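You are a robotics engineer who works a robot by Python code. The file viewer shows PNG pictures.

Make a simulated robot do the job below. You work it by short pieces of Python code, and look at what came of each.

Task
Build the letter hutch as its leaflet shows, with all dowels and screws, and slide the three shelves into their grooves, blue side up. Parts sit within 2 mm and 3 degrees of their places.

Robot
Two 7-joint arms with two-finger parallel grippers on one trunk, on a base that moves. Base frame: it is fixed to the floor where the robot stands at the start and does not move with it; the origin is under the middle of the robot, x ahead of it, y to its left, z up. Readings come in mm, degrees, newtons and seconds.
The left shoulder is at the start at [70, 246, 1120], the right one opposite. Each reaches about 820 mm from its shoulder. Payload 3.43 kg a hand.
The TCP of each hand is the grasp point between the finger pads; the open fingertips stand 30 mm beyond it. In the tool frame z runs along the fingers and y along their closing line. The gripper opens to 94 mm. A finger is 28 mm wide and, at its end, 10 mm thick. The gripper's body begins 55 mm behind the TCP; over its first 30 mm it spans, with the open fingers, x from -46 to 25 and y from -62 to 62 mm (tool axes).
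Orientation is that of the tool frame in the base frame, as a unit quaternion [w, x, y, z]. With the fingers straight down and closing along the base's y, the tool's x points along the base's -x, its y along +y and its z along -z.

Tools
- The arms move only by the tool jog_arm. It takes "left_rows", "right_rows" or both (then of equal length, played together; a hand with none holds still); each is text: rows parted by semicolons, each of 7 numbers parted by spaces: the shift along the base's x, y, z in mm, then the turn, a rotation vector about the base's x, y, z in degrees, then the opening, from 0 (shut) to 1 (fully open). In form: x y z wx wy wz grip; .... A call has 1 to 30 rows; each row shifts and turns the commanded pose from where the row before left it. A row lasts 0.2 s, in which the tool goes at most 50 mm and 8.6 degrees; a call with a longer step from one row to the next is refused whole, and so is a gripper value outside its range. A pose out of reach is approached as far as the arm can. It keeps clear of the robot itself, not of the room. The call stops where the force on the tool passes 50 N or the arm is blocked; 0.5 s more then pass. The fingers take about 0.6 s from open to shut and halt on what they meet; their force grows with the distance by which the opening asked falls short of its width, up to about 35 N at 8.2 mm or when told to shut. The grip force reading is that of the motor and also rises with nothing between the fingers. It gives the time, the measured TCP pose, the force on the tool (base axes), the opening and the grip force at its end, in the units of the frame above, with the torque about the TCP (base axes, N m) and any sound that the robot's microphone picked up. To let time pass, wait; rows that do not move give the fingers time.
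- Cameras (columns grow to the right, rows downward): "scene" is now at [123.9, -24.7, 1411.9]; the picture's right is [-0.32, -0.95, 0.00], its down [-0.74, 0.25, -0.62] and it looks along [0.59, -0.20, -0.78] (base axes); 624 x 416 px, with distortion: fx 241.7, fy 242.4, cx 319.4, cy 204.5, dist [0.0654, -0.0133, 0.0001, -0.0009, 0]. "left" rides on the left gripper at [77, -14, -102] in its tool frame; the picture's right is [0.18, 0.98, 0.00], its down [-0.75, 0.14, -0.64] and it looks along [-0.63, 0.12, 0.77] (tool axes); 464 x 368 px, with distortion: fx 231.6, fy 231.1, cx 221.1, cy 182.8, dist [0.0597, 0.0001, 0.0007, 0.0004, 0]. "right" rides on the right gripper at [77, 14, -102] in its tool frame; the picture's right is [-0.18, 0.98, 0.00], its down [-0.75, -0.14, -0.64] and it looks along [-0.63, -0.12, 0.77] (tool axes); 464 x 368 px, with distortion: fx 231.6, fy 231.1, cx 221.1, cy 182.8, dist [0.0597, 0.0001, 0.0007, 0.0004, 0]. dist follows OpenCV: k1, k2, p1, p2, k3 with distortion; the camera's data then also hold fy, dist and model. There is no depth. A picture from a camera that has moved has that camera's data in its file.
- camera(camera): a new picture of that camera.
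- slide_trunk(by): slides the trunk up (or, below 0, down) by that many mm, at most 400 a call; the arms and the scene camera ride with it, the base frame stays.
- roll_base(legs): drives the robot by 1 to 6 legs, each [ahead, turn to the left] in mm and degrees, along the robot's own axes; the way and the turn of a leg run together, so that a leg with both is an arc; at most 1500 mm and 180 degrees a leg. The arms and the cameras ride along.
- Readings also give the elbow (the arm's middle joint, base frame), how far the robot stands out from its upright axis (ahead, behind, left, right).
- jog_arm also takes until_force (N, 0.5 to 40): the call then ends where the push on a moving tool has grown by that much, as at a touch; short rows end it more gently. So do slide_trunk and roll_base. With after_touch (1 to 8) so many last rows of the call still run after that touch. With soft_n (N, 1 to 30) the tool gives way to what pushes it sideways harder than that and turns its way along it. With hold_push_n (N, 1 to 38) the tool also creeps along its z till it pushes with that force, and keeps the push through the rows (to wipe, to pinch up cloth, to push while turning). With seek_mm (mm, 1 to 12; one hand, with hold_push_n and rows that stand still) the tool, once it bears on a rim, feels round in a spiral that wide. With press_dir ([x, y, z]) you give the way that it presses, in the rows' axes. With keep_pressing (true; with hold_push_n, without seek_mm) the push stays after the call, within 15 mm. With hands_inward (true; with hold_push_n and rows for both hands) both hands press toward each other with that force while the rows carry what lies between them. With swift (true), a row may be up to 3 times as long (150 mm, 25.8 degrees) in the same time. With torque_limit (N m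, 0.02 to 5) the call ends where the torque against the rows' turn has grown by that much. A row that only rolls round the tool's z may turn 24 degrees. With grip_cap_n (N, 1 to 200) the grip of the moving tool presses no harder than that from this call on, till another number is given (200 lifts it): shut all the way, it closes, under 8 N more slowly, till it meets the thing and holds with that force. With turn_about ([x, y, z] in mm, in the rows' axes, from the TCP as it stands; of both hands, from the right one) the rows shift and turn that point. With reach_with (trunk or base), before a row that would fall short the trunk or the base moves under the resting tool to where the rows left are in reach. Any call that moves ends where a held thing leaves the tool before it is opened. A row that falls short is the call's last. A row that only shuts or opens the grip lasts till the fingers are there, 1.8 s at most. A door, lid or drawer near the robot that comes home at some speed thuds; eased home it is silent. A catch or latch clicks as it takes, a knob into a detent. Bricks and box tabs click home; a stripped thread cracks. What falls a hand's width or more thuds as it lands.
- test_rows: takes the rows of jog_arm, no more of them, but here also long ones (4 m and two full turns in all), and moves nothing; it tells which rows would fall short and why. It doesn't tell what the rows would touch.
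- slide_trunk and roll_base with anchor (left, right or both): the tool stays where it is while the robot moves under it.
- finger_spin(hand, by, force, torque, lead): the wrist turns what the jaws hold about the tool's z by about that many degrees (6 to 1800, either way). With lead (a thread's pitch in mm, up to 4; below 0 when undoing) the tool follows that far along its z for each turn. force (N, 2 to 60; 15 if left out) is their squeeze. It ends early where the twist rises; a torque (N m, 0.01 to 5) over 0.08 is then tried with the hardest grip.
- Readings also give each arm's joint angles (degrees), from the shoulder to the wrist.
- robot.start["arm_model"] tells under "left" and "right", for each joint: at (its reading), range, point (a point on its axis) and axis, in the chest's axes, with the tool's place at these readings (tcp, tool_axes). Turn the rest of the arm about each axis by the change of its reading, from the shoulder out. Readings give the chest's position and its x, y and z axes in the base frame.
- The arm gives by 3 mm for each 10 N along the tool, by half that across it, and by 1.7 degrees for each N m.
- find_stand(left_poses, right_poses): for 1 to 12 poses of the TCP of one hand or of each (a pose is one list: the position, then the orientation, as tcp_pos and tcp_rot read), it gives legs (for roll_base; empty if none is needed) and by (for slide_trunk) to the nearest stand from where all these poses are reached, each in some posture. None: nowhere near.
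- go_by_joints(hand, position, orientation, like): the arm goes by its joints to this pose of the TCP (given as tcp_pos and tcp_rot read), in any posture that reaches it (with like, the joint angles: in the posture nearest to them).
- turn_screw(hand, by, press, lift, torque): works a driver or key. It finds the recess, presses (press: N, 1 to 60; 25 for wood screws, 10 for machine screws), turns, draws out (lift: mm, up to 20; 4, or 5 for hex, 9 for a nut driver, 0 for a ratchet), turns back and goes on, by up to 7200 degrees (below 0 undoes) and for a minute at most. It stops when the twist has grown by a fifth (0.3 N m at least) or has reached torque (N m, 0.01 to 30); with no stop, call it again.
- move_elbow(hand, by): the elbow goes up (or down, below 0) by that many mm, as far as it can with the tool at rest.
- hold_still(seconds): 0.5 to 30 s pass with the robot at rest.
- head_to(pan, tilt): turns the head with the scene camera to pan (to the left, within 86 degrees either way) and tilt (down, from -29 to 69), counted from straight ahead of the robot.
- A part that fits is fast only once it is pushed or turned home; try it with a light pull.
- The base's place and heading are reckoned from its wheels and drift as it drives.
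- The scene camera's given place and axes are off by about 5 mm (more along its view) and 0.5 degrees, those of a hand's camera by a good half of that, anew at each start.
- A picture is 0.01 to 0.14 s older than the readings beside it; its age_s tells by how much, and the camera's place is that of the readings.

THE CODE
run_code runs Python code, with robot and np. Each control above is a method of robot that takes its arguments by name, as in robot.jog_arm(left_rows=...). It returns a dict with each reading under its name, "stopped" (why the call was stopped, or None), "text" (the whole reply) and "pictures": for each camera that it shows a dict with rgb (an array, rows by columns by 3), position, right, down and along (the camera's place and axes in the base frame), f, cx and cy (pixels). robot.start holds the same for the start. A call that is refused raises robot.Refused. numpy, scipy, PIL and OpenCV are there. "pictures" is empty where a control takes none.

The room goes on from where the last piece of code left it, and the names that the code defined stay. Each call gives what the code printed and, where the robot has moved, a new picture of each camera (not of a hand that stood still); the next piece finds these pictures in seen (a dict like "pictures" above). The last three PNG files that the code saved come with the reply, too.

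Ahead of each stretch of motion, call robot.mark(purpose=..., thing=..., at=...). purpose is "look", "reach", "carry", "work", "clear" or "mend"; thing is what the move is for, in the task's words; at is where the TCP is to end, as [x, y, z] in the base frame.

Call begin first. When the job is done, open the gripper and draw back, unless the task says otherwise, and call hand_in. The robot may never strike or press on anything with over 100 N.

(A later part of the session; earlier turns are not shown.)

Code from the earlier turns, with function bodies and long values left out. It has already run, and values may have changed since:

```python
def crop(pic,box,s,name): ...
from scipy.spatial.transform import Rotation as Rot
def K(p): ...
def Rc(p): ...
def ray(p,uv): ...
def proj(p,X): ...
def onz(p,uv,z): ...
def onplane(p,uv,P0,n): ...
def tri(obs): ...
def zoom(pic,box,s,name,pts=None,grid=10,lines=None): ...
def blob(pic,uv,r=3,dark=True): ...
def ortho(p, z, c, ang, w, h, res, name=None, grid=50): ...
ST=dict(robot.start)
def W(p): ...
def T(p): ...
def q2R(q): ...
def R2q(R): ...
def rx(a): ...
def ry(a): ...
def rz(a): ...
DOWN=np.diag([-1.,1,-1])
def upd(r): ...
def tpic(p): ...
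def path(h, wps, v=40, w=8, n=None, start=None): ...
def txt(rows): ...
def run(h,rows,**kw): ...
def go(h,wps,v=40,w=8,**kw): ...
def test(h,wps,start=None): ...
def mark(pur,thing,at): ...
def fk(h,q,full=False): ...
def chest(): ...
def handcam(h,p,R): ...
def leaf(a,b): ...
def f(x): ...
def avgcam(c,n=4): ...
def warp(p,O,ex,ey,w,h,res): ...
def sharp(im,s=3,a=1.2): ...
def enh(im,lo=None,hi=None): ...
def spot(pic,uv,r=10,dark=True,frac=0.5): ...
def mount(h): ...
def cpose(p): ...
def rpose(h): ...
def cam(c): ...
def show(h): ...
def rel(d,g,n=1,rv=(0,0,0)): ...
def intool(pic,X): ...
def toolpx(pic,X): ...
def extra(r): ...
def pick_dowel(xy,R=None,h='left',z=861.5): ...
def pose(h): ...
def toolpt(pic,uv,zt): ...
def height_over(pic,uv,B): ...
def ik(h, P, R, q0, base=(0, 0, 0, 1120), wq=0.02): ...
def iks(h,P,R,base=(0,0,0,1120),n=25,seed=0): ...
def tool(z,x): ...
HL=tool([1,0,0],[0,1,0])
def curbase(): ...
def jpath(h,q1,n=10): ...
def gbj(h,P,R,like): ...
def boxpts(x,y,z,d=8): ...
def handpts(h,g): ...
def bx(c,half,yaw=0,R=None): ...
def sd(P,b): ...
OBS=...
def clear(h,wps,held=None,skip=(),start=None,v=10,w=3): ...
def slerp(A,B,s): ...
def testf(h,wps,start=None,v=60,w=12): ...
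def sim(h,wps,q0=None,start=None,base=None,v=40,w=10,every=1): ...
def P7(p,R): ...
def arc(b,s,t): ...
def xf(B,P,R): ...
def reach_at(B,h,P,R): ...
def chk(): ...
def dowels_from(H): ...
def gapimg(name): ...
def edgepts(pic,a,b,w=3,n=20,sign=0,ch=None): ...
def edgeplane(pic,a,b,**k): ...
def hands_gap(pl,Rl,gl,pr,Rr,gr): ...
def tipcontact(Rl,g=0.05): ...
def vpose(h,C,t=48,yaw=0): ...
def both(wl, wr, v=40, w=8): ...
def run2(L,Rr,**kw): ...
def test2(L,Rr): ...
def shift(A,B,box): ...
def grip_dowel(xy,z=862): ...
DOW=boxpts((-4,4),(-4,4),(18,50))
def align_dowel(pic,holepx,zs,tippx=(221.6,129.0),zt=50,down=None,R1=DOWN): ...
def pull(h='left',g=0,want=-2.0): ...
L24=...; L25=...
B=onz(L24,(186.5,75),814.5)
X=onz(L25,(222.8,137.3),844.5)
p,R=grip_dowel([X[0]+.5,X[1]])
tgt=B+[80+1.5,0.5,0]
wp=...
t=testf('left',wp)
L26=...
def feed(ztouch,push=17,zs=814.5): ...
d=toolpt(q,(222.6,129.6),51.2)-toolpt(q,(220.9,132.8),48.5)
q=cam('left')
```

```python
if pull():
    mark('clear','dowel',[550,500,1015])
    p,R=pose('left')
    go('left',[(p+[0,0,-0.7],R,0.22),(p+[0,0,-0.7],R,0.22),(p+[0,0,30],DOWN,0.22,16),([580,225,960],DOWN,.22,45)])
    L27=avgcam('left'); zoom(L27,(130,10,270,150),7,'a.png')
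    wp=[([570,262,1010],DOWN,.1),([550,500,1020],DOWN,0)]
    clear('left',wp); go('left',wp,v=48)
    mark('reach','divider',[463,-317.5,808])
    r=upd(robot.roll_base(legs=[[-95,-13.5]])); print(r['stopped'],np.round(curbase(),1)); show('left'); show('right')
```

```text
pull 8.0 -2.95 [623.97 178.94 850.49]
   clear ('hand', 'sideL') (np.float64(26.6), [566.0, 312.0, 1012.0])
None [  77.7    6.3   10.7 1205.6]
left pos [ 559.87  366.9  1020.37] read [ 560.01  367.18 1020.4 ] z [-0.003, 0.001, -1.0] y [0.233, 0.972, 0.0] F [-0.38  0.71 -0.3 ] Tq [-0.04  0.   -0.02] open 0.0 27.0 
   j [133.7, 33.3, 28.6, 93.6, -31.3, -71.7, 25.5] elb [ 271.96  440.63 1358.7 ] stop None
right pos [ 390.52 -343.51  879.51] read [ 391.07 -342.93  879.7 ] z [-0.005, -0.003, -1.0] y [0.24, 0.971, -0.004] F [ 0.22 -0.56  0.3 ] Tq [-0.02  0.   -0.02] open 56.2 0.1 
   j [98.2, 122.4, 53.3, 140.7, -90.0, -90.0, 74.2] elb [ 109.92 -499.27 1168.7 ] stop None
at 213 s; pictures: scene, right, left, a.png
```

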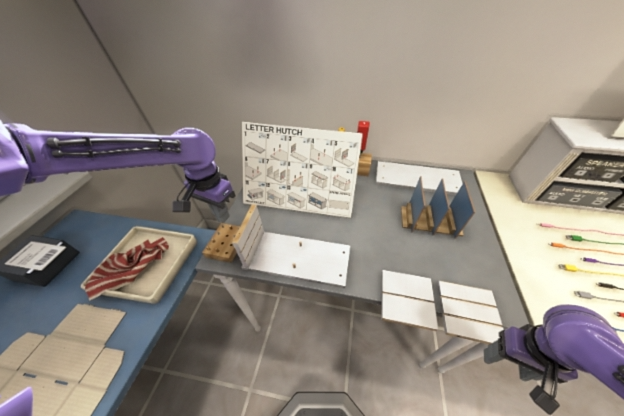

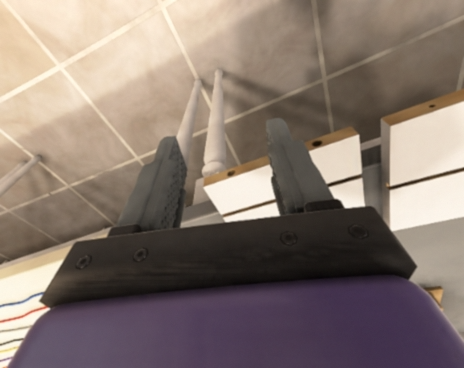

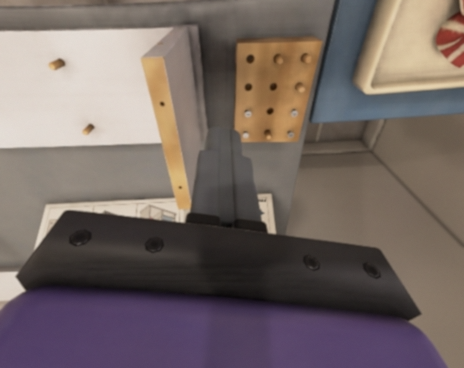

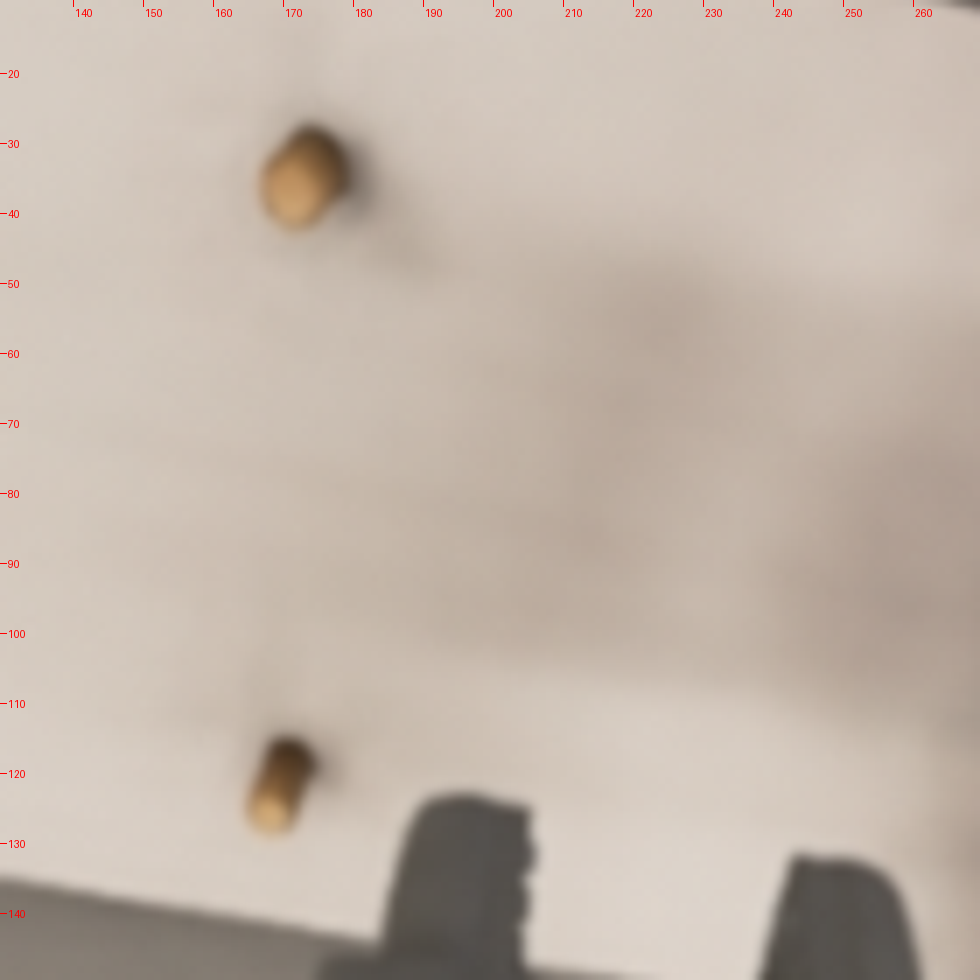

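```python
for b,t in [((174.6,33),(171.3,36.8)),((170.9,118.3),(168,125.8))]:
    B=onz(L27,b,814.5); print(B,height_over(L27,t,B))
R23=avgcam('right')
print(onz(R23,[(203.5,187),(359.5,134),(390.5,125)],812.5)); print(onz(R23,[spot(R23,(231,171),6),spot(R23,(317,143),7)],805.3))
p,R=pose('right')
wp=[([388,-330,835],slerp(R,HL,.35),.5),([392,-320,812],slerp(R,HL,.7),.5),([408,-317.5,808],HL,.5),([463,-317.5,808],HL,.5)]
clear('right',wp); print(testf('right',wp,v=30,w=8)); sim('right',wp);
```

```text
[542.49 179.6  814.5 ] [542.54 179.65 833.22]
[623.26 179.36 814.5 ] [623.25 179.3  832.98]
[[ 444.87 -388.13  812.5 ]
 [ 446.16 -249.93  812.5 ]
 [ 447.73 -228.92  812.5 ]]
[[ 445.18 -359.66  805.3 ]
 [ 445.8  -280.13  805.3 ]]
   clear ('hand', 'p2') (np.float64(15.5), [463.0, -317.0, 808.0])
   clear ('hand', 'table') (np.float64(5.0), [463.0, -317.0, 808.0])
every row is in reach
0 [ 390. -340.  868.] [100. 130.  49. 141. -97. -79.  70.] 0.0 [  75. -485. 1158.]
1 [ 389. -337.  857.] [ 101.  138.   45.  141. -103.  -69.   64.] 0.0 [  41. -464. 1145.]
2 [ 389. -333.  846.] [ 102.  145.   40.  140. -108.  -57.   58.] 0.0 [  13. -442. 1137.]
3 [ 388. -330.  835.] [  97.  145.   37.  138. -113.  -38.   54.] 0.0 [   7. -442. 1154.]
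4 [ 389. -328.  829.] [  95.  145.   34.  136. -115.  -22.   50.] 0.0 [   4. -441. 1161.]
5 [ 390. -325.  824.] [  94.  143.   29.  133. -116.   -5.   46.] 0.0 [   8. -444. 1164.]
6 [ 391. -323.  818.] [  95.  141.   22.  129. -122.   11.   46.] 0.0 [  17. -450. 1159.]
7 [ 392. -320.  812.] [  99.  141.   15.  124. -128.   24.   47.] 0.0 [  18. -447. 1143.]
8 [ 396. -319.  811.] [ 103.  142.   11.  121. -132.   34.   48.] 0.0 [  17. -441. 1125.]
9 [ 400. -319.  810.] [ 108.  144.    6.  117. -137.   42.   49.] 0.0 [  15. -430. 1104.]
10 [ 404. -318.  809.] [ 113.  145.    1.  113. -138.   52.   48.] 0.0 [  20. -425. 1085.]
11 [ 408. -318.  808.] [ 118.  145.   -4.  110. -139.   62.   46.] 0.0 [  30. -421. 1067.]
12 [ 435. -318.  808.] [ 122.  145.   -4.  109. -135.   58.   46.] 0.0 [  42. -420. 1054.]
13 [ 463. -318.  808.] [ 127.  144.   -3.  108. -132.   55.   46.] 0.0 [  54. -419. 1041.]
at 213 s; pictures: scene
```

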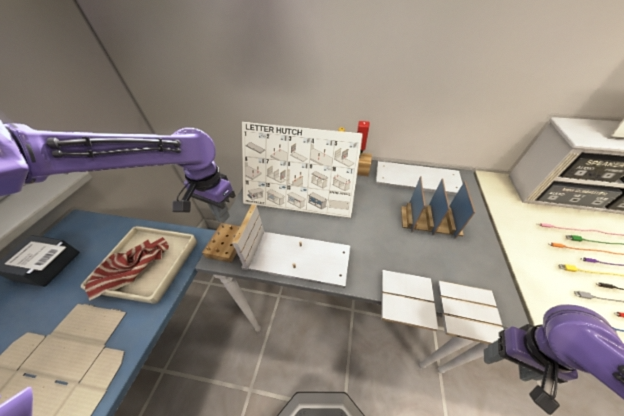

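```python
wp=[([388,-331,835],slerp(R,HL,.35),.5),([392,-322,812],slerp(R,HL,.7),.5),([406,-319.5,807],HL,.5)]
r=go('right',wp); show('right'); print(extra(r))
R24=avgcam('right')
zoom(R24,(140,0,320,220),5,'a.png',grid=20)
```

```text
right pos [ 406.09 -320.21  807.85] read [ 406.23 -320.19  808.  ] z [1.0, -0.0, 0.001] y [-0.001, -0.001, 1.0] F [ 0.09 -0.5  -0.2 ] Tq [ 0.02 -0.02 -0.01] open 47.2 0.0 
   j [119.4, 134.5, -10.6, 109.7, -131.9, 72.6, 38.5] elb [  67.93 -452.94 1079.  ] stop None
[]
at 216 s; pictures: scene, right, a.png
```

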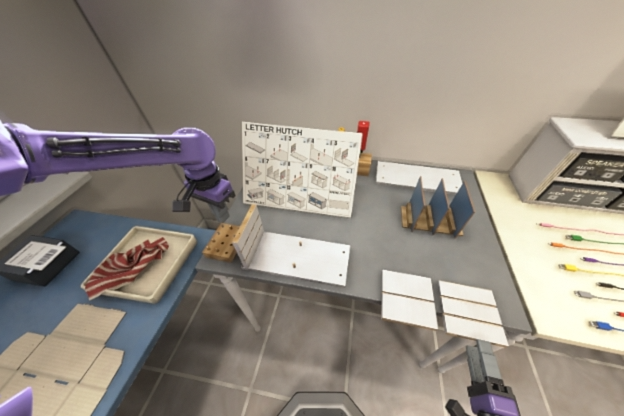

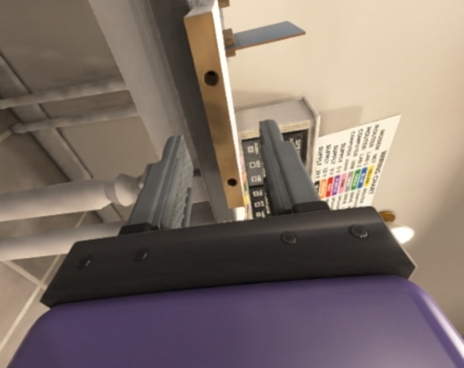

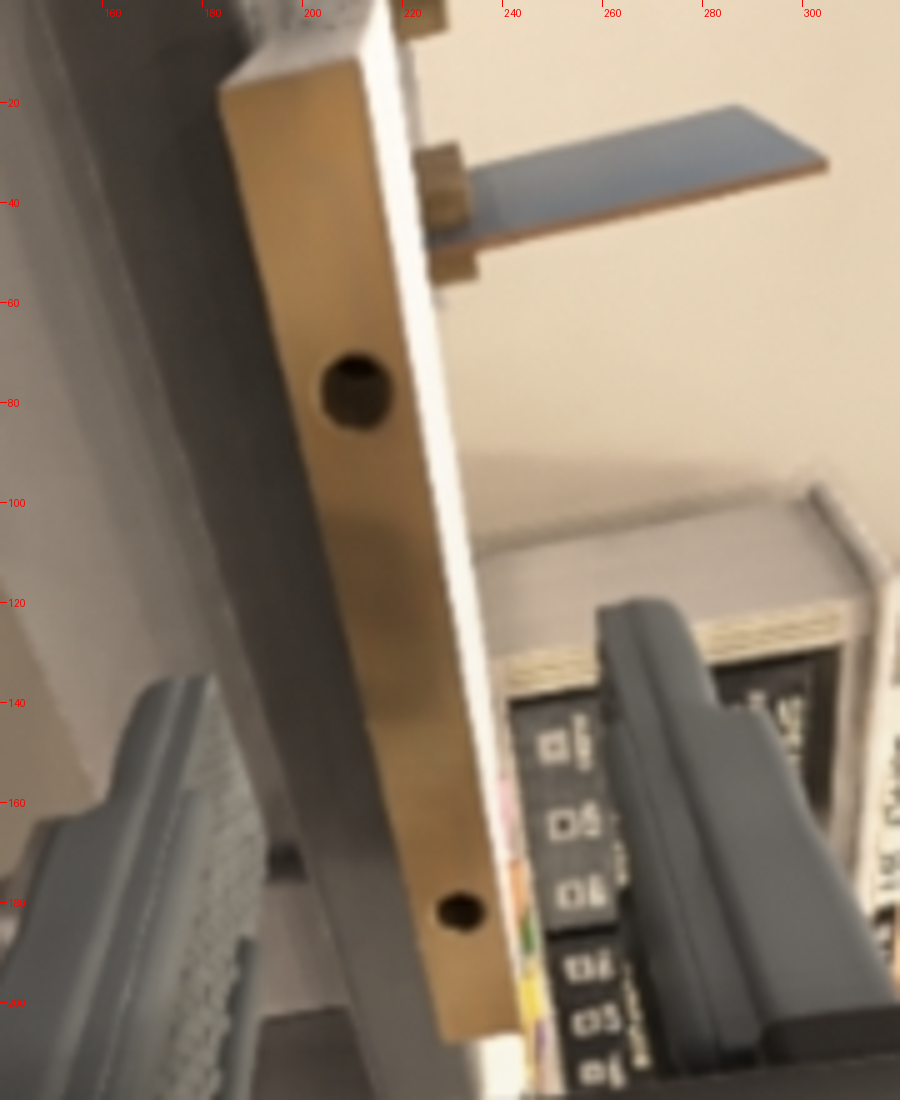

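```python
hs=[spot(R24,(210.8,77.7),11),spot(R24,(231.7,181.8),8)]
f=lambda u:np.linalg.norm(np.diff(onplane(R24,hs,[u,0,0],[1,0,0]),axis=0))-80
from scipy.optimize import brentq
u0=brentq(f,430,470); A=onplane(R24,hs+[(183.3,17.7),(211.3,11.5),(228,207.7),(243.5,206)],[u0,0,0],[1,0,0]); print(u0,A,R24['tcp'][0])
c=A[:2].mean(0); off=pose('right')[0]-R24['tcp'][0]; tgt=np.array([461.5,c[1],c[2]-1.1])+off*[0,1,1]; print(tgt)
go('right',[([425,tgt[1],tgt[2]],HL,.4,25),(tgt-[1,0,0],HL,.3,20)])
p,R=pose('right'); d=tgt-p; print(d)
run('right',rel(d,.25)+rel([0,0,0],0)); show('right')
R25=avgcam('right'); zoom(R25,(140,0,320,220),5,'a.png',grid=20)
```

```text
447.51740996411377 [[ 447.52 -282.2   808.85]
 [ 447.52 -362.2   808.53]
 [ 447.52 -252.66  801.27]
 [ 447.52 -252.83  815.46]
 [ 447.52 -391.22  800.56]
 [ 447.52 -391.62  814.36]] [ 405.95 -320.23  807.7 ]
[ 461.5  -322.18  807.74]
[ 0.08 -0.13 -0.48]
right pos [ 461.61 -322.02  808.02] read [ 461.59 -322.93  808.8 ] z [1.0, 0.0, 0.002] y [-0.002, -0.002, 1.0] F [-0.41 -0.05  0.3 ] Tq [ 0.01 -0.08  0.  ] open 19.1 35.4 
   j [128.6, 130.0, -13.2, 107.8, -122.7, 69.0, 37.0] elb [ 100.54 -458.63 1064.6 ] stop None
at 218 s; pictures: scene, right, a.png
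```

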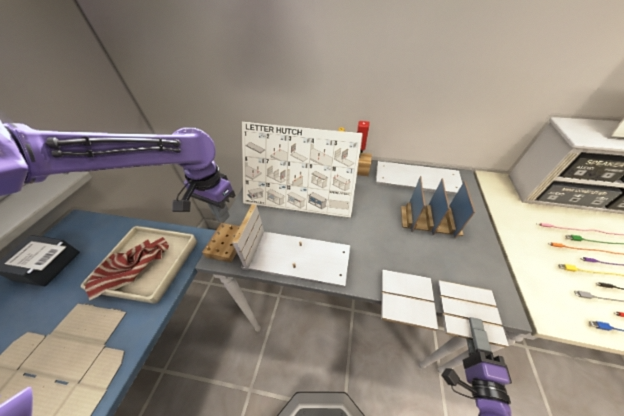

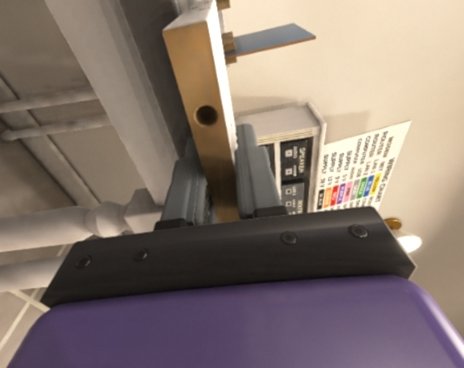

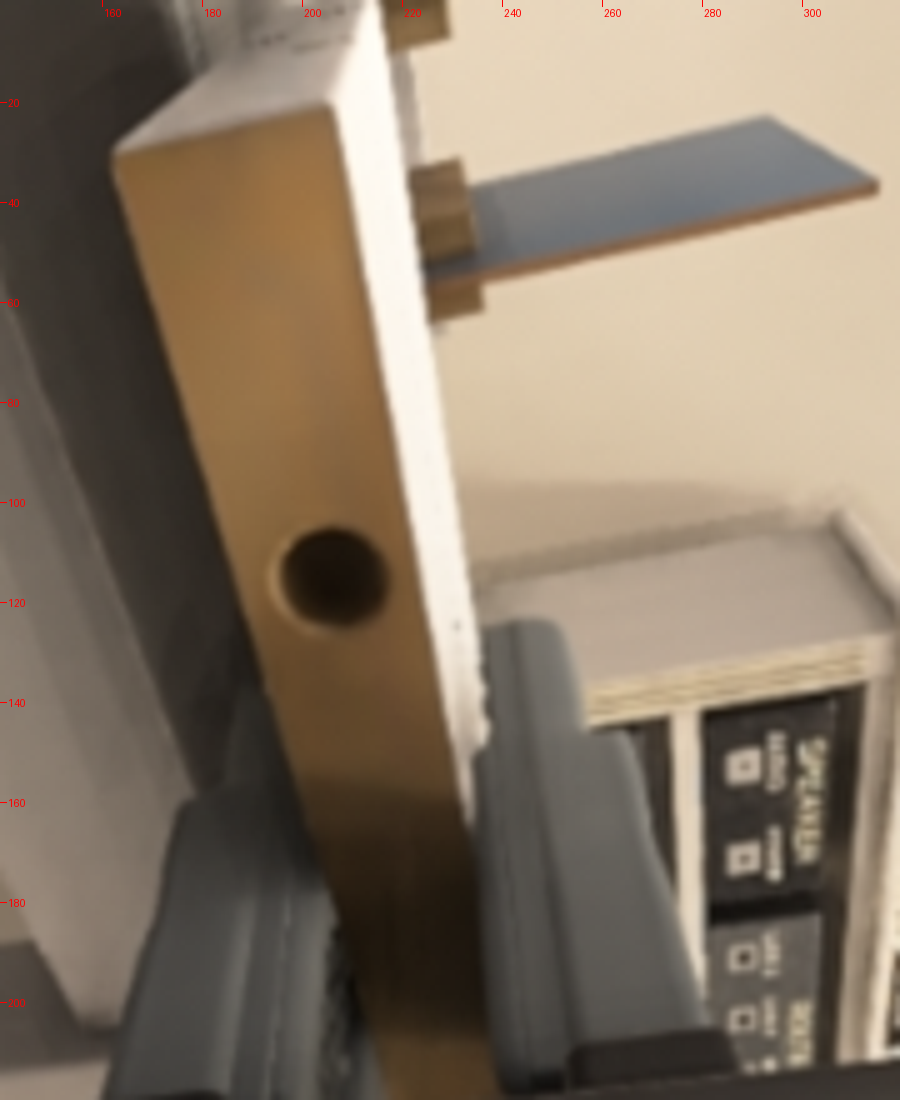

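```python
OBS.pop('p2'); PANEL=boxpts((-70,70),(-7,7),(-16,125))
wp=[([460,-322,838],HL,0,15),([465,-315,900],slerp(HL,DOWN,.15),0),([490,-260,960],slerp(HL,DOWN,.5),0),([530,-100,985],slerp(HL,DOWN,.85),0),([580,100,980],DOWN,0),([583,158,968],DOWN,0)]
clear('right',wp,PANEL); print(testf('right',wp+[([583,180,935],DOWN,0)],v=40,w=8)); sim('right',wp,every=2);
```

```text
clear ('hand', 'table') (np.float64(9.4), [461.0, -322.0, 816.0])
   clear ('held', 'table') (np.float64(9.5), [461.0, -322.0, 816.0])
   clear ('held', 'p3') (np.float64(24.5), [461.0, -322.0, 816.0])
   clear ('held', 'bottom') (np.float64(28.0), [583.0, 158.0, 968.0])
right hand would fall short: row 8, 9, 10, 11, 12, 13, 14, 15, 16, 17, 18, 19 (row 8: joint 4 at its end (1 is at the shoulder); short by 9.0 mm and 4.0 degrees; another posture of the arm reaches the last pose; with reach_with the robot looks for a place from which the rows are in reach)
0 [ 460. -322.  838.] [ 122.  127.   -8.  115. -119.   69.   34.] 0.0 [  99. -472. 1085.]
2 [ 465. -315.  900.] [  94.  125.   23.  133. -103.   46.   29.] 0.0 [  86. -492. 1167.]
4 [ 475. -293.  924.] [ 80. 123.  44. 141. -76.  28.  12.] 0.0 [  96. -499. 1208.]
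5 [ 480. -282.  936.] [ 74. 121.  55. 142. -61.  20.   4.] 9.6 [ 112. -503. 1225.]
6 [ 485. -271.  948.] [ 62. 119.  73. 142. -37.  12. -11.] 18.9 [ 138. -506. 1250.]
7 [ 490. -260.  960.] [ 39. 118. 101. 142.   0.   9. -37.] 23.8 [ 178. -501. 1293.]
8 [ 498. -228.  965.] [  60.  109.   93.  142.   54.   32. -103.] 25.4 [ 188. -513. 1240.]
9 [ 506. -196.  970.] [  82.   99.   80.  142.   50.   55. -109.] 18.6 [ 228. -512. 1202.]
10 [ 514. -164.  975.] [  88.   89.   78.  142.   45.   68. -108.] 4.2 [ 278. -501. 1198.]
12 [ 530. -100.  985.] [  94.   66.   79.  130.   53.   85. -117.] 0.0 [ 380. -445. 1209.]
14 [547. -33. 983.] [  94.   48.   80.  118.   56.   89. -118.] 0.0 [ 438. -377. 1214.]
16 [563.  33. 982.] [  94.   32.   81.  103.   60.   93. -123.] 0.0 [ 471. -301. 1217.]
18 [580. 100. 980.] [  93.   15.   80.   83.   65.   98. -132.] 0.0 [ 482. -218. 1217.]
20 [583. 158. 968.] [  91.    3.   80.   69.   65.   98. -134.] 0.0 [ 474. -156. 1206.]
at 218 s; pictures: scene
```

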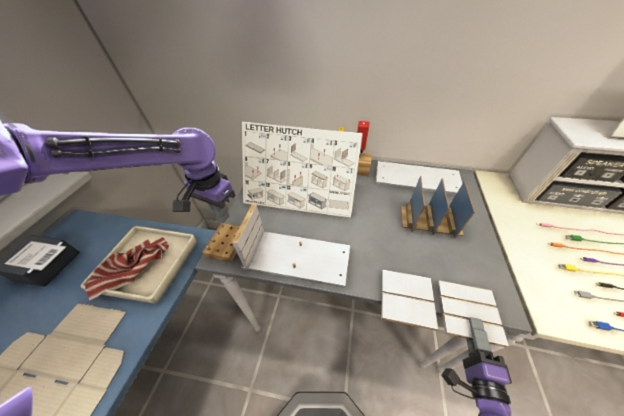

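```python
wp=[([460,-322,838],HL,0,15),([525,-295,895],slerp(HL,DOWN,.06),0),([580,-200,955],slerp(HL,DOWN,.45),0),([588,-60,985],slerp(HL,DOWN,.85),0),([584,90,980],DOWN,0),([583,158,968],DOWN,0)]
clear('right',wp,PANEL); print(testf('right',wp+[([583,180,935],DOWN,0)],v=40,w=8)); sim('right',wp,every=2);
```

```text
clear ('hand', 'table') (np.float64(9.4), [461.0, -322.0, 816.0])
   clear ('held', 'table') (np.float64(9.5), [461.0, -322.0, 816.0])
   clear ('held', 'p3') (np.float64(24.5), [461.0, -322.0, 816.0])
   clear ('held', 'rack') (np.float64(32.7), [580.0, -200.0, 955.0])
   clear ('held', 'bottom') (np.float64(28.0), [583.0, 158.0, 968.0])
every row is in reach
0 [ 460. -322.  838.] [ 122.  127.   -8.  115. -119.   69.   34.] 0.0 [  99. -472. 1085.]
2 [ 503. -304.  876.] [ 121.  122.   -1.  123. -104.   60.   26.] 0.0 [ 121. -486. 1099.]
4 [ 536. -276.  907.] [117. 113.  10. 130. -82.  50.  12.] 0.0 [ 157. -503. 1130.]
6 [ 558. -238.  931.] [105. 104.  32. 136. -43.  38. -15.] 0.0 [ 198. -512. 1167.]
8 [ 580. -200.  955.] [101.  95.  50. 137.   8.  39. -60.] 0.0 [ 246. -509. 1186.]
10 [ 583. -144.  967.] [108.  79.  54. 133.  37.  53. -85.] 0.0 [ 323. -483. 1213.]
12 [586. -88. 979.] [ 111.   59.   58.  123.   59.   64. -104.] 0.0 [ 396. -425. 1252.]
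14 [587. -22. 984.] [ 110.   40.   62.  109.   72.   74. -115.] 0.0 [ 447. -346. 1271.]
16 [585.  53. 981.] [ 106.   23.   65.   94.   79.   81. -124.] 0.0 [ 472. -259. 1270.]
18 [584. 124. 974.] [ 102.    7.   67.   77.   83.   86. -130.] 0.0 [ 474. -180. 1256.]
at 218 s; pictures: scene
```

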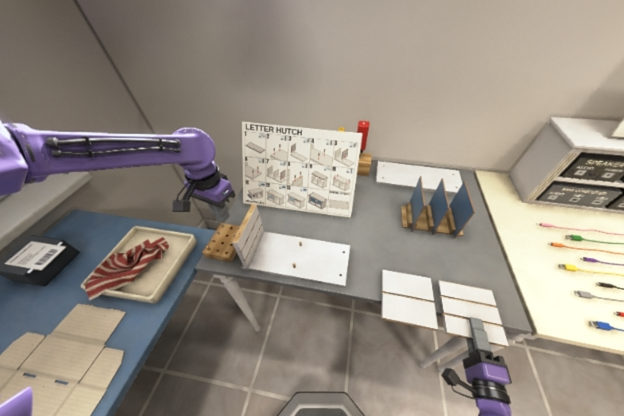

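```python
mark('carry','divider',[583,180,940])
r=go('right',wp,v=38,w=7); show('right'); print(extra(r))
R26=avgcam('right'); zoom(R26,(150,0,290,140),8,'a.png')
```

```text
right pos [581.25 158.63 968.66] read [581.35 158.68 969.1 ] z [0.005, 0.002, -1.0] y [-0.001, 1.0, 0.002] F [-0.14 -1.02 -1.9 ] Tq [ 0.04  0.04 -0.02] open 19.0 34.5 
   j [98.4, 1.4, 70.1, 69.7, 78.7, 88.9, -130.7] elb [ 471.24 -150.52 1238.7 ] stop None
[]
at 224 s; pictures: scene, right, a.png
```

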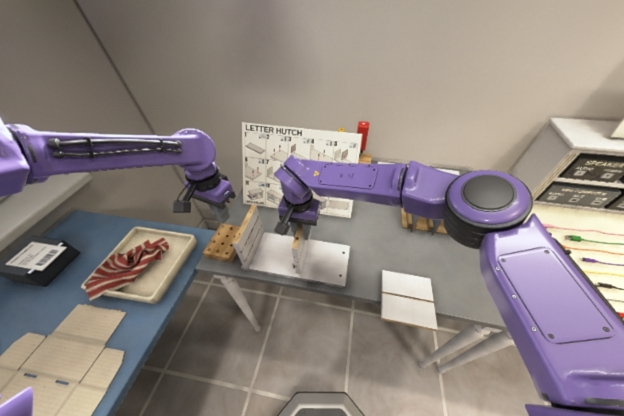

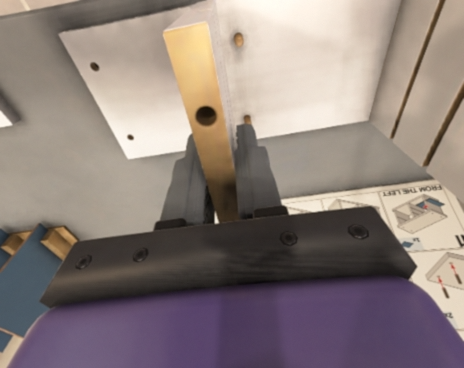

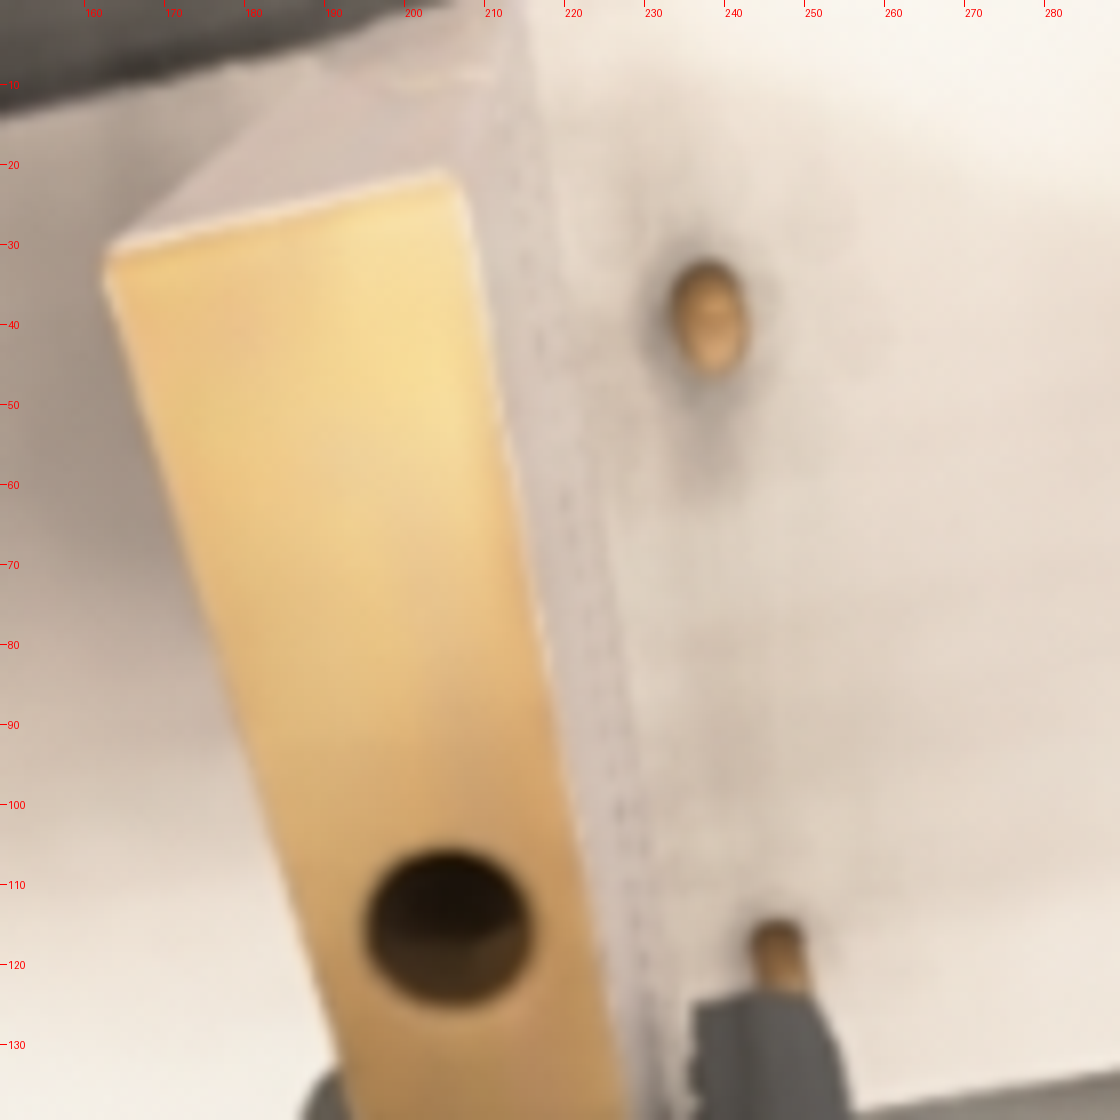

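```python
D8=onz(R26,[(237.8,37.0),(246.5,117.5)],812.5); H8=onz(R26,[spot(R26,a,7) for a in [(95,66),(130,137)]],812.5)
print(D8,H8,intool(R26,D8),intool(R26,H8),np.linalg.norm(H8[0]-H8[1]))
for zt in (-16,-14): print(zt,toolpt(R26,[spot(R26,(205.6,115.5),14),(162.3,31),(206.3,21),(227.8,138)],zt).round(2).tolist())
P=edgepts(R26,(216,8),(231,108),w=2,n=12,sign=-1); print(toolpt(R26,P,124.5).round(1).tolist())
print('groove',toolpt(R26,(205,9.3),31))
zoom(enh(R26['rgb'],150,240),(180,0,250,70),14,'a.png')
```

```text
[[544.67 181.66 812.5 ]
 [624.76 181.12 812.5 ]] [[544.23  37.1  812.5 ]
 [624.02  36.79 812.5 ]] [[ 37.15  22.79 155.6 ]
 [-42.93  22.15 155.96]] [[  37.79 -121.76  155.3 ]
 [ -41.99 -122.19  155.66]] 79.78322283081116
-16 [[40.79, 1.51, -16.0], [69.37, -5.42, -16.0], [69.38, 8.44, -16.0], [29.54, 8.34, -16.0]]
-14 [[39.94, 1.21, -14.0], [69.2, -5.88, -14.0], [69.2, 8.3, -14.0], [28.43, 8.19, -14.0]]
[[63.2, 8.1, 124.5], [57.7, 8.2, 124.5], [51.9, 8.1, 124.5], [45.8, 7.9, 124.5], [39.4, 8.7, 124.5], [25.7, 8.1, 124.5], [18.3, 8.0, 124.5], [10.5, 7.9, 124.5], [2.3, 7.9, 124.5], [-6.4, 8.1, 124.5], [-15.5, 7.8, 124.5]]
groove [69.38  5.56 31.  ]
at 224 s; pictures: a.png
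```

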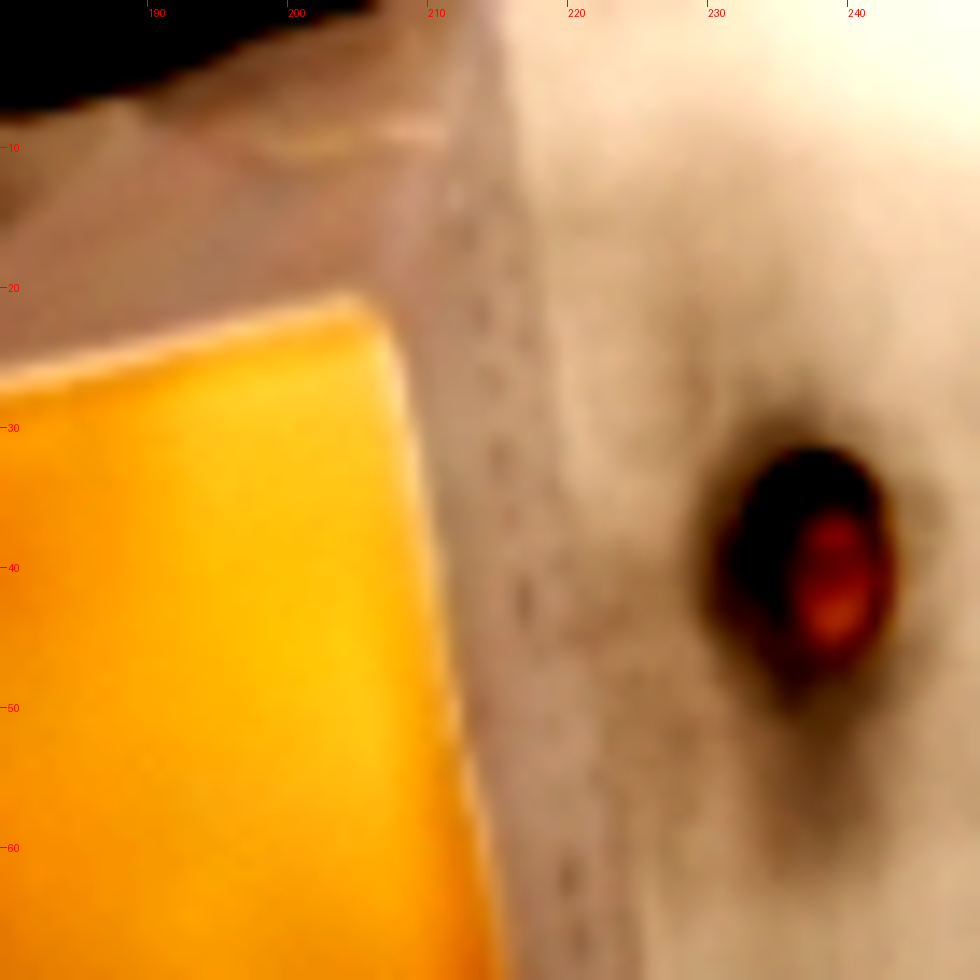

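```python
run('right',rel([3.0,22.2,-7],0,2,rv=(-0.1,0.28,-0.25)),turn_about=[0,0,-124.5]); show('right')
Hlast=H8
def chk(r=8):
    global Hlast
    q=avgcam('right',2); H=onz(q,[spot(q,a,r) for a in proj(q,Hlast)],812.5); Hlast=H; D=intool(q,dowels_from(H)); print('dowels in tool',D.round(2).tolist(),'spacing',np.linalg.norm(H[0]-H[1]).round(2)); return D,q
D,q=chk()
```

```text
right pos [584.36 180.   961.69] read [584.38 179.23 961.4 ] z [-0.005, -0.003, -1.0] y [-0.001, 1.0, -0.003] F [-0.22  0.02 -2.2 ] Tq [ 0.   -0.01  0.  ] open 19.0 34.7 
   j [96.3, -4.1, 69.9, 61.4, 79.5, 89.9, -133.7] elb [ 461.11 -120.78 1232.3 ] stop None
dowels in tool [[39.1, -0.03, 149.66], [-40.99, -0.67, 149.28]] spacing 80.34
at 225 s; pictures: scene, right
```

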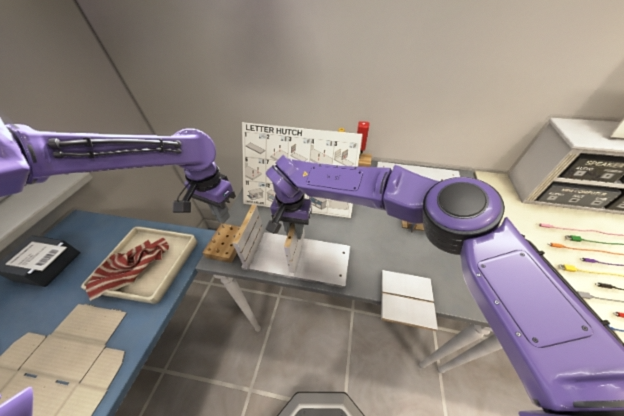

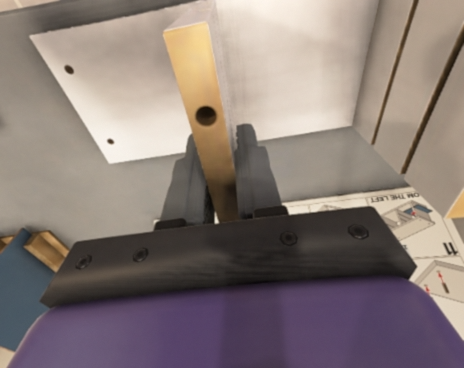

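```python
def chk(r=8):
    global Hlast
    q=avgcam('right',2); px=[spot(q,a,r) for a in proj(q,Hlast)]
    z=brentq(lambda z:np.linalg.norm(np.diff(onz(q,px,z),axis=0))-np.linalg.norm(H8[0]-H8[1]),790,840); H=onz(q,px,z); Hlast=H
    D=dowels_from(H); D=intool(q,D+[0,0,18]); print('dowel tops in tool',D.round(2).tolist(),'z',round(z,1)); return D,q
D,q=chk()
mark('work','divider',[584,180,940])
r=run('right',rel([0.3,0,-2],0,1,rv=(0,0,-0.25))+rel([0,0,-20],0,10),until_force=10); show('right'); D,q=chk()
```

```text
dowel tops in tool [[39.72, 1.01, 129.94], [-40.36, 0.37, 129.55]] z 814.2
STOP stopped in row 7 (right hand): the force on the tool changed by as much as was asked; the commanded pose now lies on the row's line, as far along as the tool got
right pos [584.36 181.19 954.93] read [584.24 181.85 956.  ] z [-0.003, -0.001, -1.0] y [0.003, 1.0, -0.001] F [ 0.91  0.14 -0.6 ] Tq [ 0.05 -0.11  0.05] open 19.0 34.9 
   j [95.7, -4.2, 69.7, 61.2, 79.3, 89.3, -133.1] elb [ 462.34 -121.48 1228.1 ] stop stopped in row 7 (right hand): the force on the tool changed by as much as was asked; the commanded pose now lies on the row's line, as far along as the tool got
dowel tops in tool [[39.63, 0.64, 123.73], [-40.46, 0.35, 123.48]] z 812.3
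at 227 s; pictures: scene, right
```

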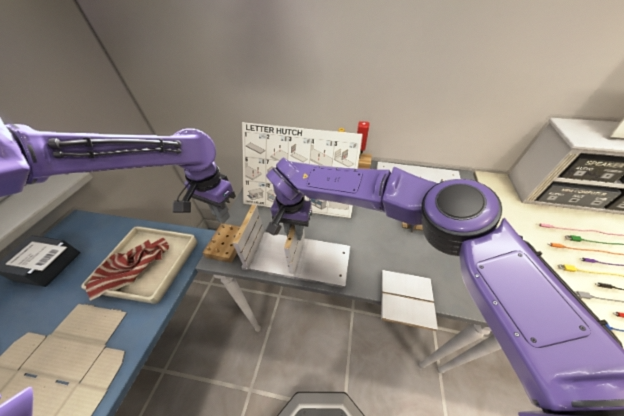

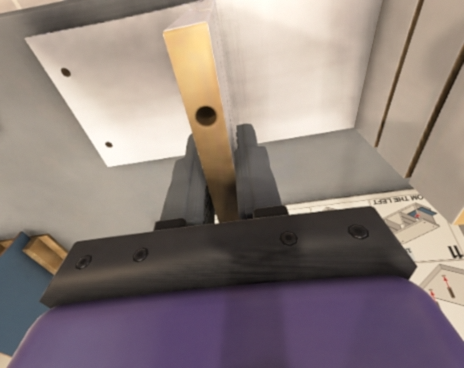

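```python
r=run('right',rel([0,0,0],0,13),hold_push_n=38); print(extra(r),T(r['right_mean force'])); show('right'); D,q=chk()
print(toolpt(q,spot(q,(205.6,115.5),14),-14))
```

```text
[] [ 1.74 -1.14 27.04]
right pos [584.46 179.93 949.34] read [584.64 179.97 949.5 ] z [-0.002, 0.003, -1.0] y [0.004, 1.0, 0.003] F [ 2.32 -1.57 35.2 ] Tq [-0.14  0.22  0.16] open 19.0 35.2 
   j [94.6, -4.7, 69.5, 59.8, 79.2, 88.8, -133.6] elb [ 463.85 -117.58 1218.6 ] stop None
dowel tops in tool [[39.54, 0.61, 118.38], [-40.54, 0.29, 118.2]] z 812.9
[ 39.94   1.18 -14.  ]
at 230 s; pictures: scene, right, left
```

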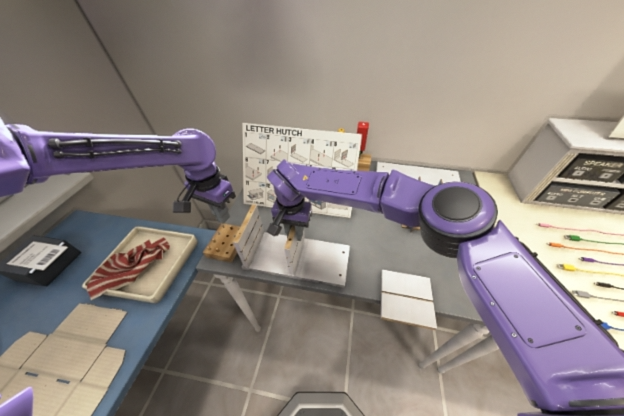

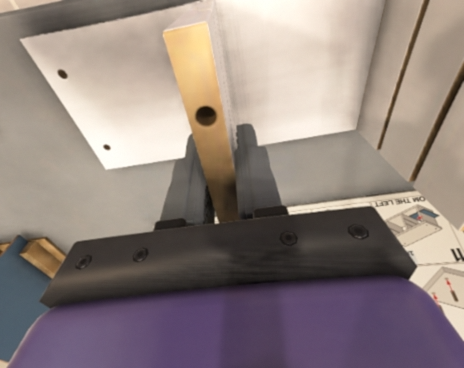

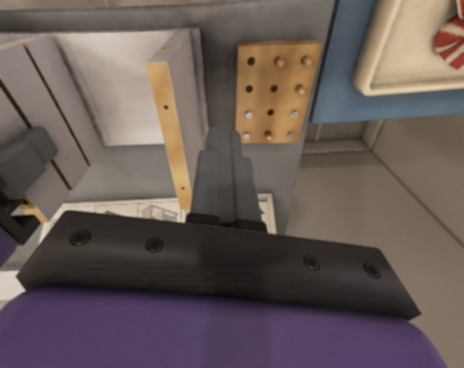

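```python
OBS['div']=bx([584.5,180.5,896],[69.5,7,70])
def vpose(h,C,t=48,yaw=0):
    s=1 if h=='right' else -1
    R=rz(yaw)@rx(s*t)@DOWN; c=np.array([0,7,26.]); c[1]*=-np.sign(R[2,1])
    return np.array(C,float)-R@c+[0,0,4],R
pl,Rl=vpose('left',[615,181,966]); pr,Rr_=vpose('right',[555,180,966])
mark('reach','divider',pr)
p,R=pose('right')
run('right',rel([0,0,17],0,1)+rel([0,0,0],.3,1)); show('right')
p,R=pose('right'); l,Rl0=pose('left')
wl=[(l+[20,-45,0],slerp(Rl0,Rl,.3),0),(pl+[-8,40,22],slerp(Rl0,Rl,.85),0),(pl+[0,0,10],Rl,0)]
wr=[(p+[0,0,62],DOWN,.3),(pr+[5,-5,22],slerp(DOWN,Rr_,.8),0),(pr+[0,0,10],Rr_,0)]
clear('left',wl); clear('right',wr[1:],start=(p+[0,0,62],DOWN))
L,Rw=both(wl,wr); t=test2(L,Rw); print(len(L),t)
def gaps(L,Rw):
    a,Ra=pose('left');b,Rb=pose('right'); o=[]
    for x,y in zip(L,Rw):
        a=a+T(x[:3]);Ra=Rot.from_rotvec(T(x[3:6]),degrees=True).as_matrix()@Ra;b=b+T(y[:3]);Rb=Rot.from_rotvec(T(y[3:6]),degrees=True).as_matrix()@Rb
        o.append(round(hands_gap(a,Ra,x[6],b,Rb,y[6])))
    return o
G=gaps(L,Rw); print(G)
if t.startswith('every') and min(G)>15:
    run2(L,Rw); show('left'); show('right')
    L28=avgcam('left'); R27=avgcam('right')
    zoom(L28,(200,0,340,200),5,'a.png'); zoom(R27,(40,40,260,220),5,'b.png')
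```

```text
right pos [584.79 181.71 949.68] read [584.92 180.61 949.4 ] z [-0.004, -0.006, -1.0] y [0.002, 1.0, -0.006] F [-0.19 -0.07 -0.4 ] Tq [-0.03 -0.   -0.03] open 28.2 0.0 
   j [95.1, -4.6, 69.4, 60.6, 79.1, 89.1, -133.2] elb [ 460.8  -116.61 1223.  ] stop None
   clear ('hand', 'sideL') (np.float64(33.3), [581.0, 313.0, 1021.0])
   clear ('hand', 'div') (np.float64(9.1), [615.0, 196.0, 1003.0])
   clear ('hand', 'div') (np.float64(9.1), [555.0, 165.0, 1003.0])
9 every row is in reach
[37, 24, 29, 34, 39, 40, 29, 25, 29]
STOP stopped in row 9 (right hand): the held thing left the tool; the commanded pose is now the measured one
left pos [ 605.52  240.21 1014.85] read [ 606.02  240.34 1015.3 ] z [-0.016, -0.64, -0.768] y [0.039, 0.767, -0.64] F [-0.17  0.15  0.  ] Tq [-0.04 -0.    0.03] open 0.0 27.7 
   j [112.1, 34.3, 47.6, 78.6, -0.9, -70.0, 17.3] elb [ 308.95  447.22 1284.3 ] stop stopped in row 9 (right hand): the held thing left the tool; the commanded pose is now the measured one
right pos [ 560.41  163.2  1014.65] read [ 560.06  163.36 1015.1 ] z [0.003, 0.596, -0.803] y [-0.003, 0.803, 0.596] F [-0.42  0.27  0.2 ] Tq [-0.02 -0.02  0.  ] open 0.0 26.7 
   j [88.0, 26.9, 86.0, 96.8, 79.4, 57.5, -117.7] elb [ 478.   -276.68 1198.3 ] stop stopped in row 9 (right hand): the held thing left the tool; the commanded pose is now the measured one
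at 233 s; pictures: scene, right, left, a.png, b.png
```

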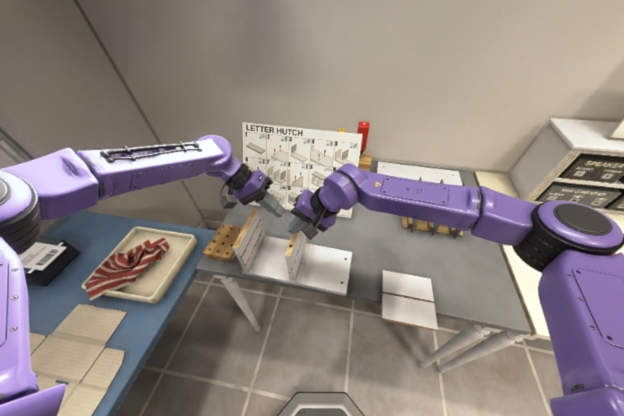

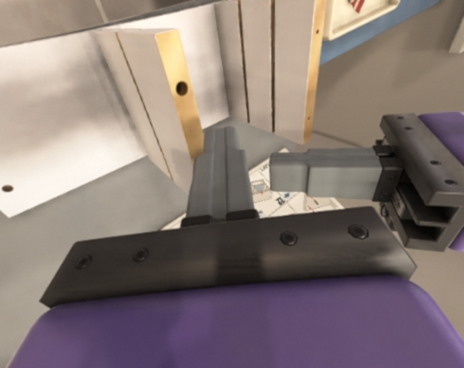

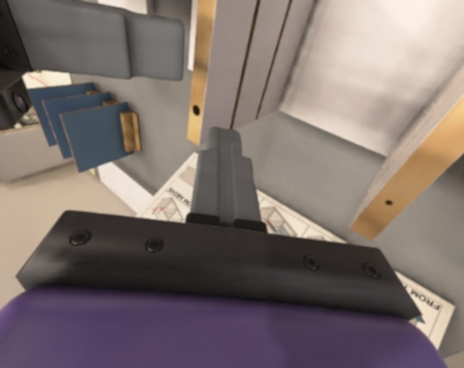

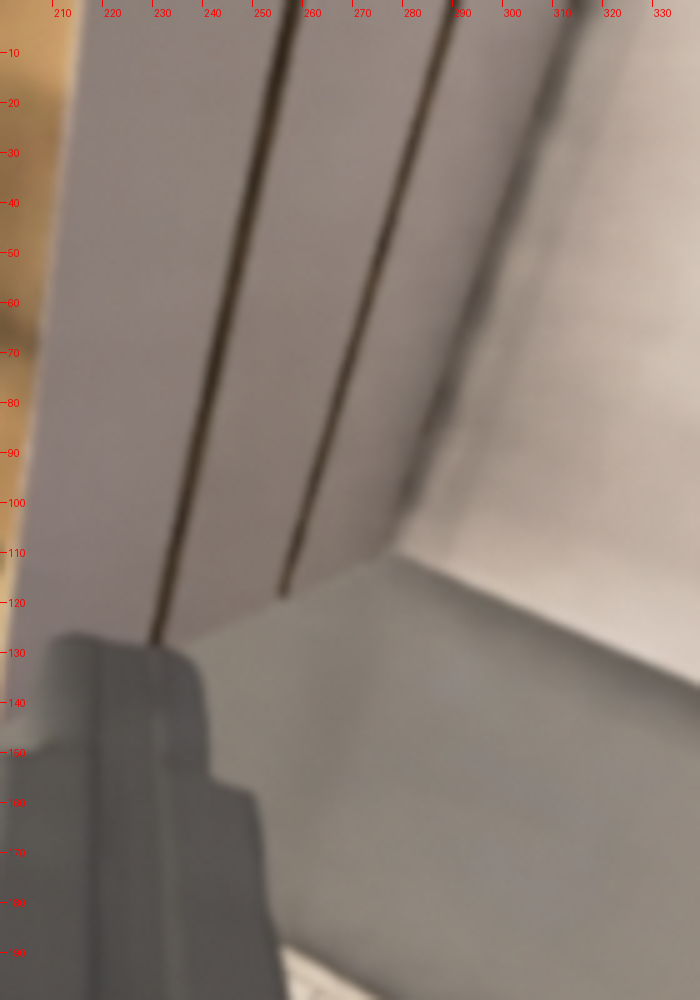

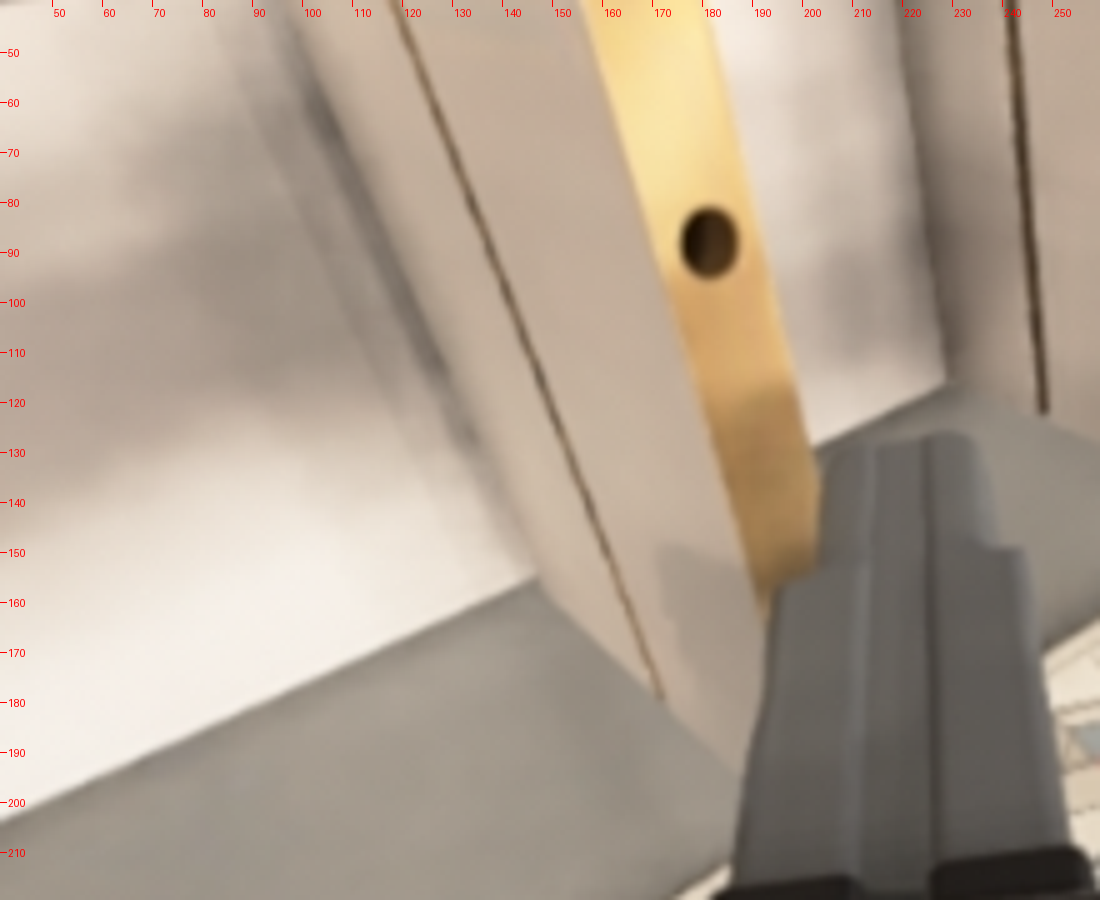

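```python
a=spot(R27,(181.5,88),10); b=spot(L28,(196,110),7); print(a,b)
for z in (962,966,970): print(z,onz(R27,a,z),onz(L28,b,z))
print('side pilots',onz(L28,spot(L28,(388,202),5),955.5),onz(R27,spot(R27,(319,32),3),955.5))
```

```text
[181.36  88.18] [195.87 109.75]
962 [527.81 177.4  962.  ] [606.25 169.35 962.  ]
966 [526.56 175.61 966.  ] [604.04 173.03 966.  ]
970 [525.32 173.83 970.  ] [601.82 176.72 970.  ]
side pilots [608.88 317.74 955.5 ] [530.59 317.58 955.5 ]
at 233 s; pictures: none, as the robot has not moved
```

```python
OBS['div']=bx([566,174.5,898],[69.5,7,70]); OBS['sideL']=bx([569,318,885],[69.5,7,70.5]); OBS['bottom']=bx([567,174,807],[70,162,7])
pl,Rl=vpose('left',[596,175,968]); pr,Rr_=vpose('right',[537,174,968])
mark('reach','divider',pr)
L,Rw=both([(pl+[0,0,9],Rl,0)],[(pr+[0,0,9],Rr_,0)],v=20,w=5); t=test2(L,Rw); G=gaps(L,Rw); print(t,G)
clear('left',[(pl+[0,0,9],Rl,0)]); clear('right',[(pr+[0,0,9],Rr_,0)])
if t.startswith('every') and min(G)>15:
    run2(L,Rw); show('left'); show('right')
    L28=avgcam('left'); R27=avgcam('right')
    zoom(L28,(200,0,340,200),5,'a.png'); zoom(R27,(40,40,260,220),5,'b.png')
```

```text
every row is in reach [22, 26, 29]
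   clear ('hand', 'div') (np.float64(8.1), [596.0, 190.0, 1004.0])
   clear ('hand', 'div') (np.float64(8.1), [537.0, 159.0, 1004.0])
left pos [ 597.6   188.71 1003.38] read [ 597.85  188.79 1004.4 ] z [-0.001, -0.736, -0.677] y [-0.002, 0.677, -0.736] F [-0.4  -0.37  0.4 ] Tq [-0.01  0.02 -0.01] open 0.0 27.7 
   j [108.2, 34.1, 50.5, 82.8, 1.8, -61.6, 14.4] elb [ 316.63  448.14 1267.9 ] stop None
right pos [ 537.38  158.99 1003.37] read [ 537.57  158.58 1003.9 ] z [-0.0, 0.742, -0.67] y [0.003, 0.67, 0.742] F [0.6  0.12 0.3 ] Tq [0.01 0.01 0.01] open 0.0 27.1 
   j [80.3, 33.6, 88.4, 105.0, 77.8, 44.3, -113.4] elb [ 465.72 -307.74 1163.4 ] stop None
at 234 s; pictures: scene, right, left, a.png, b.png
```

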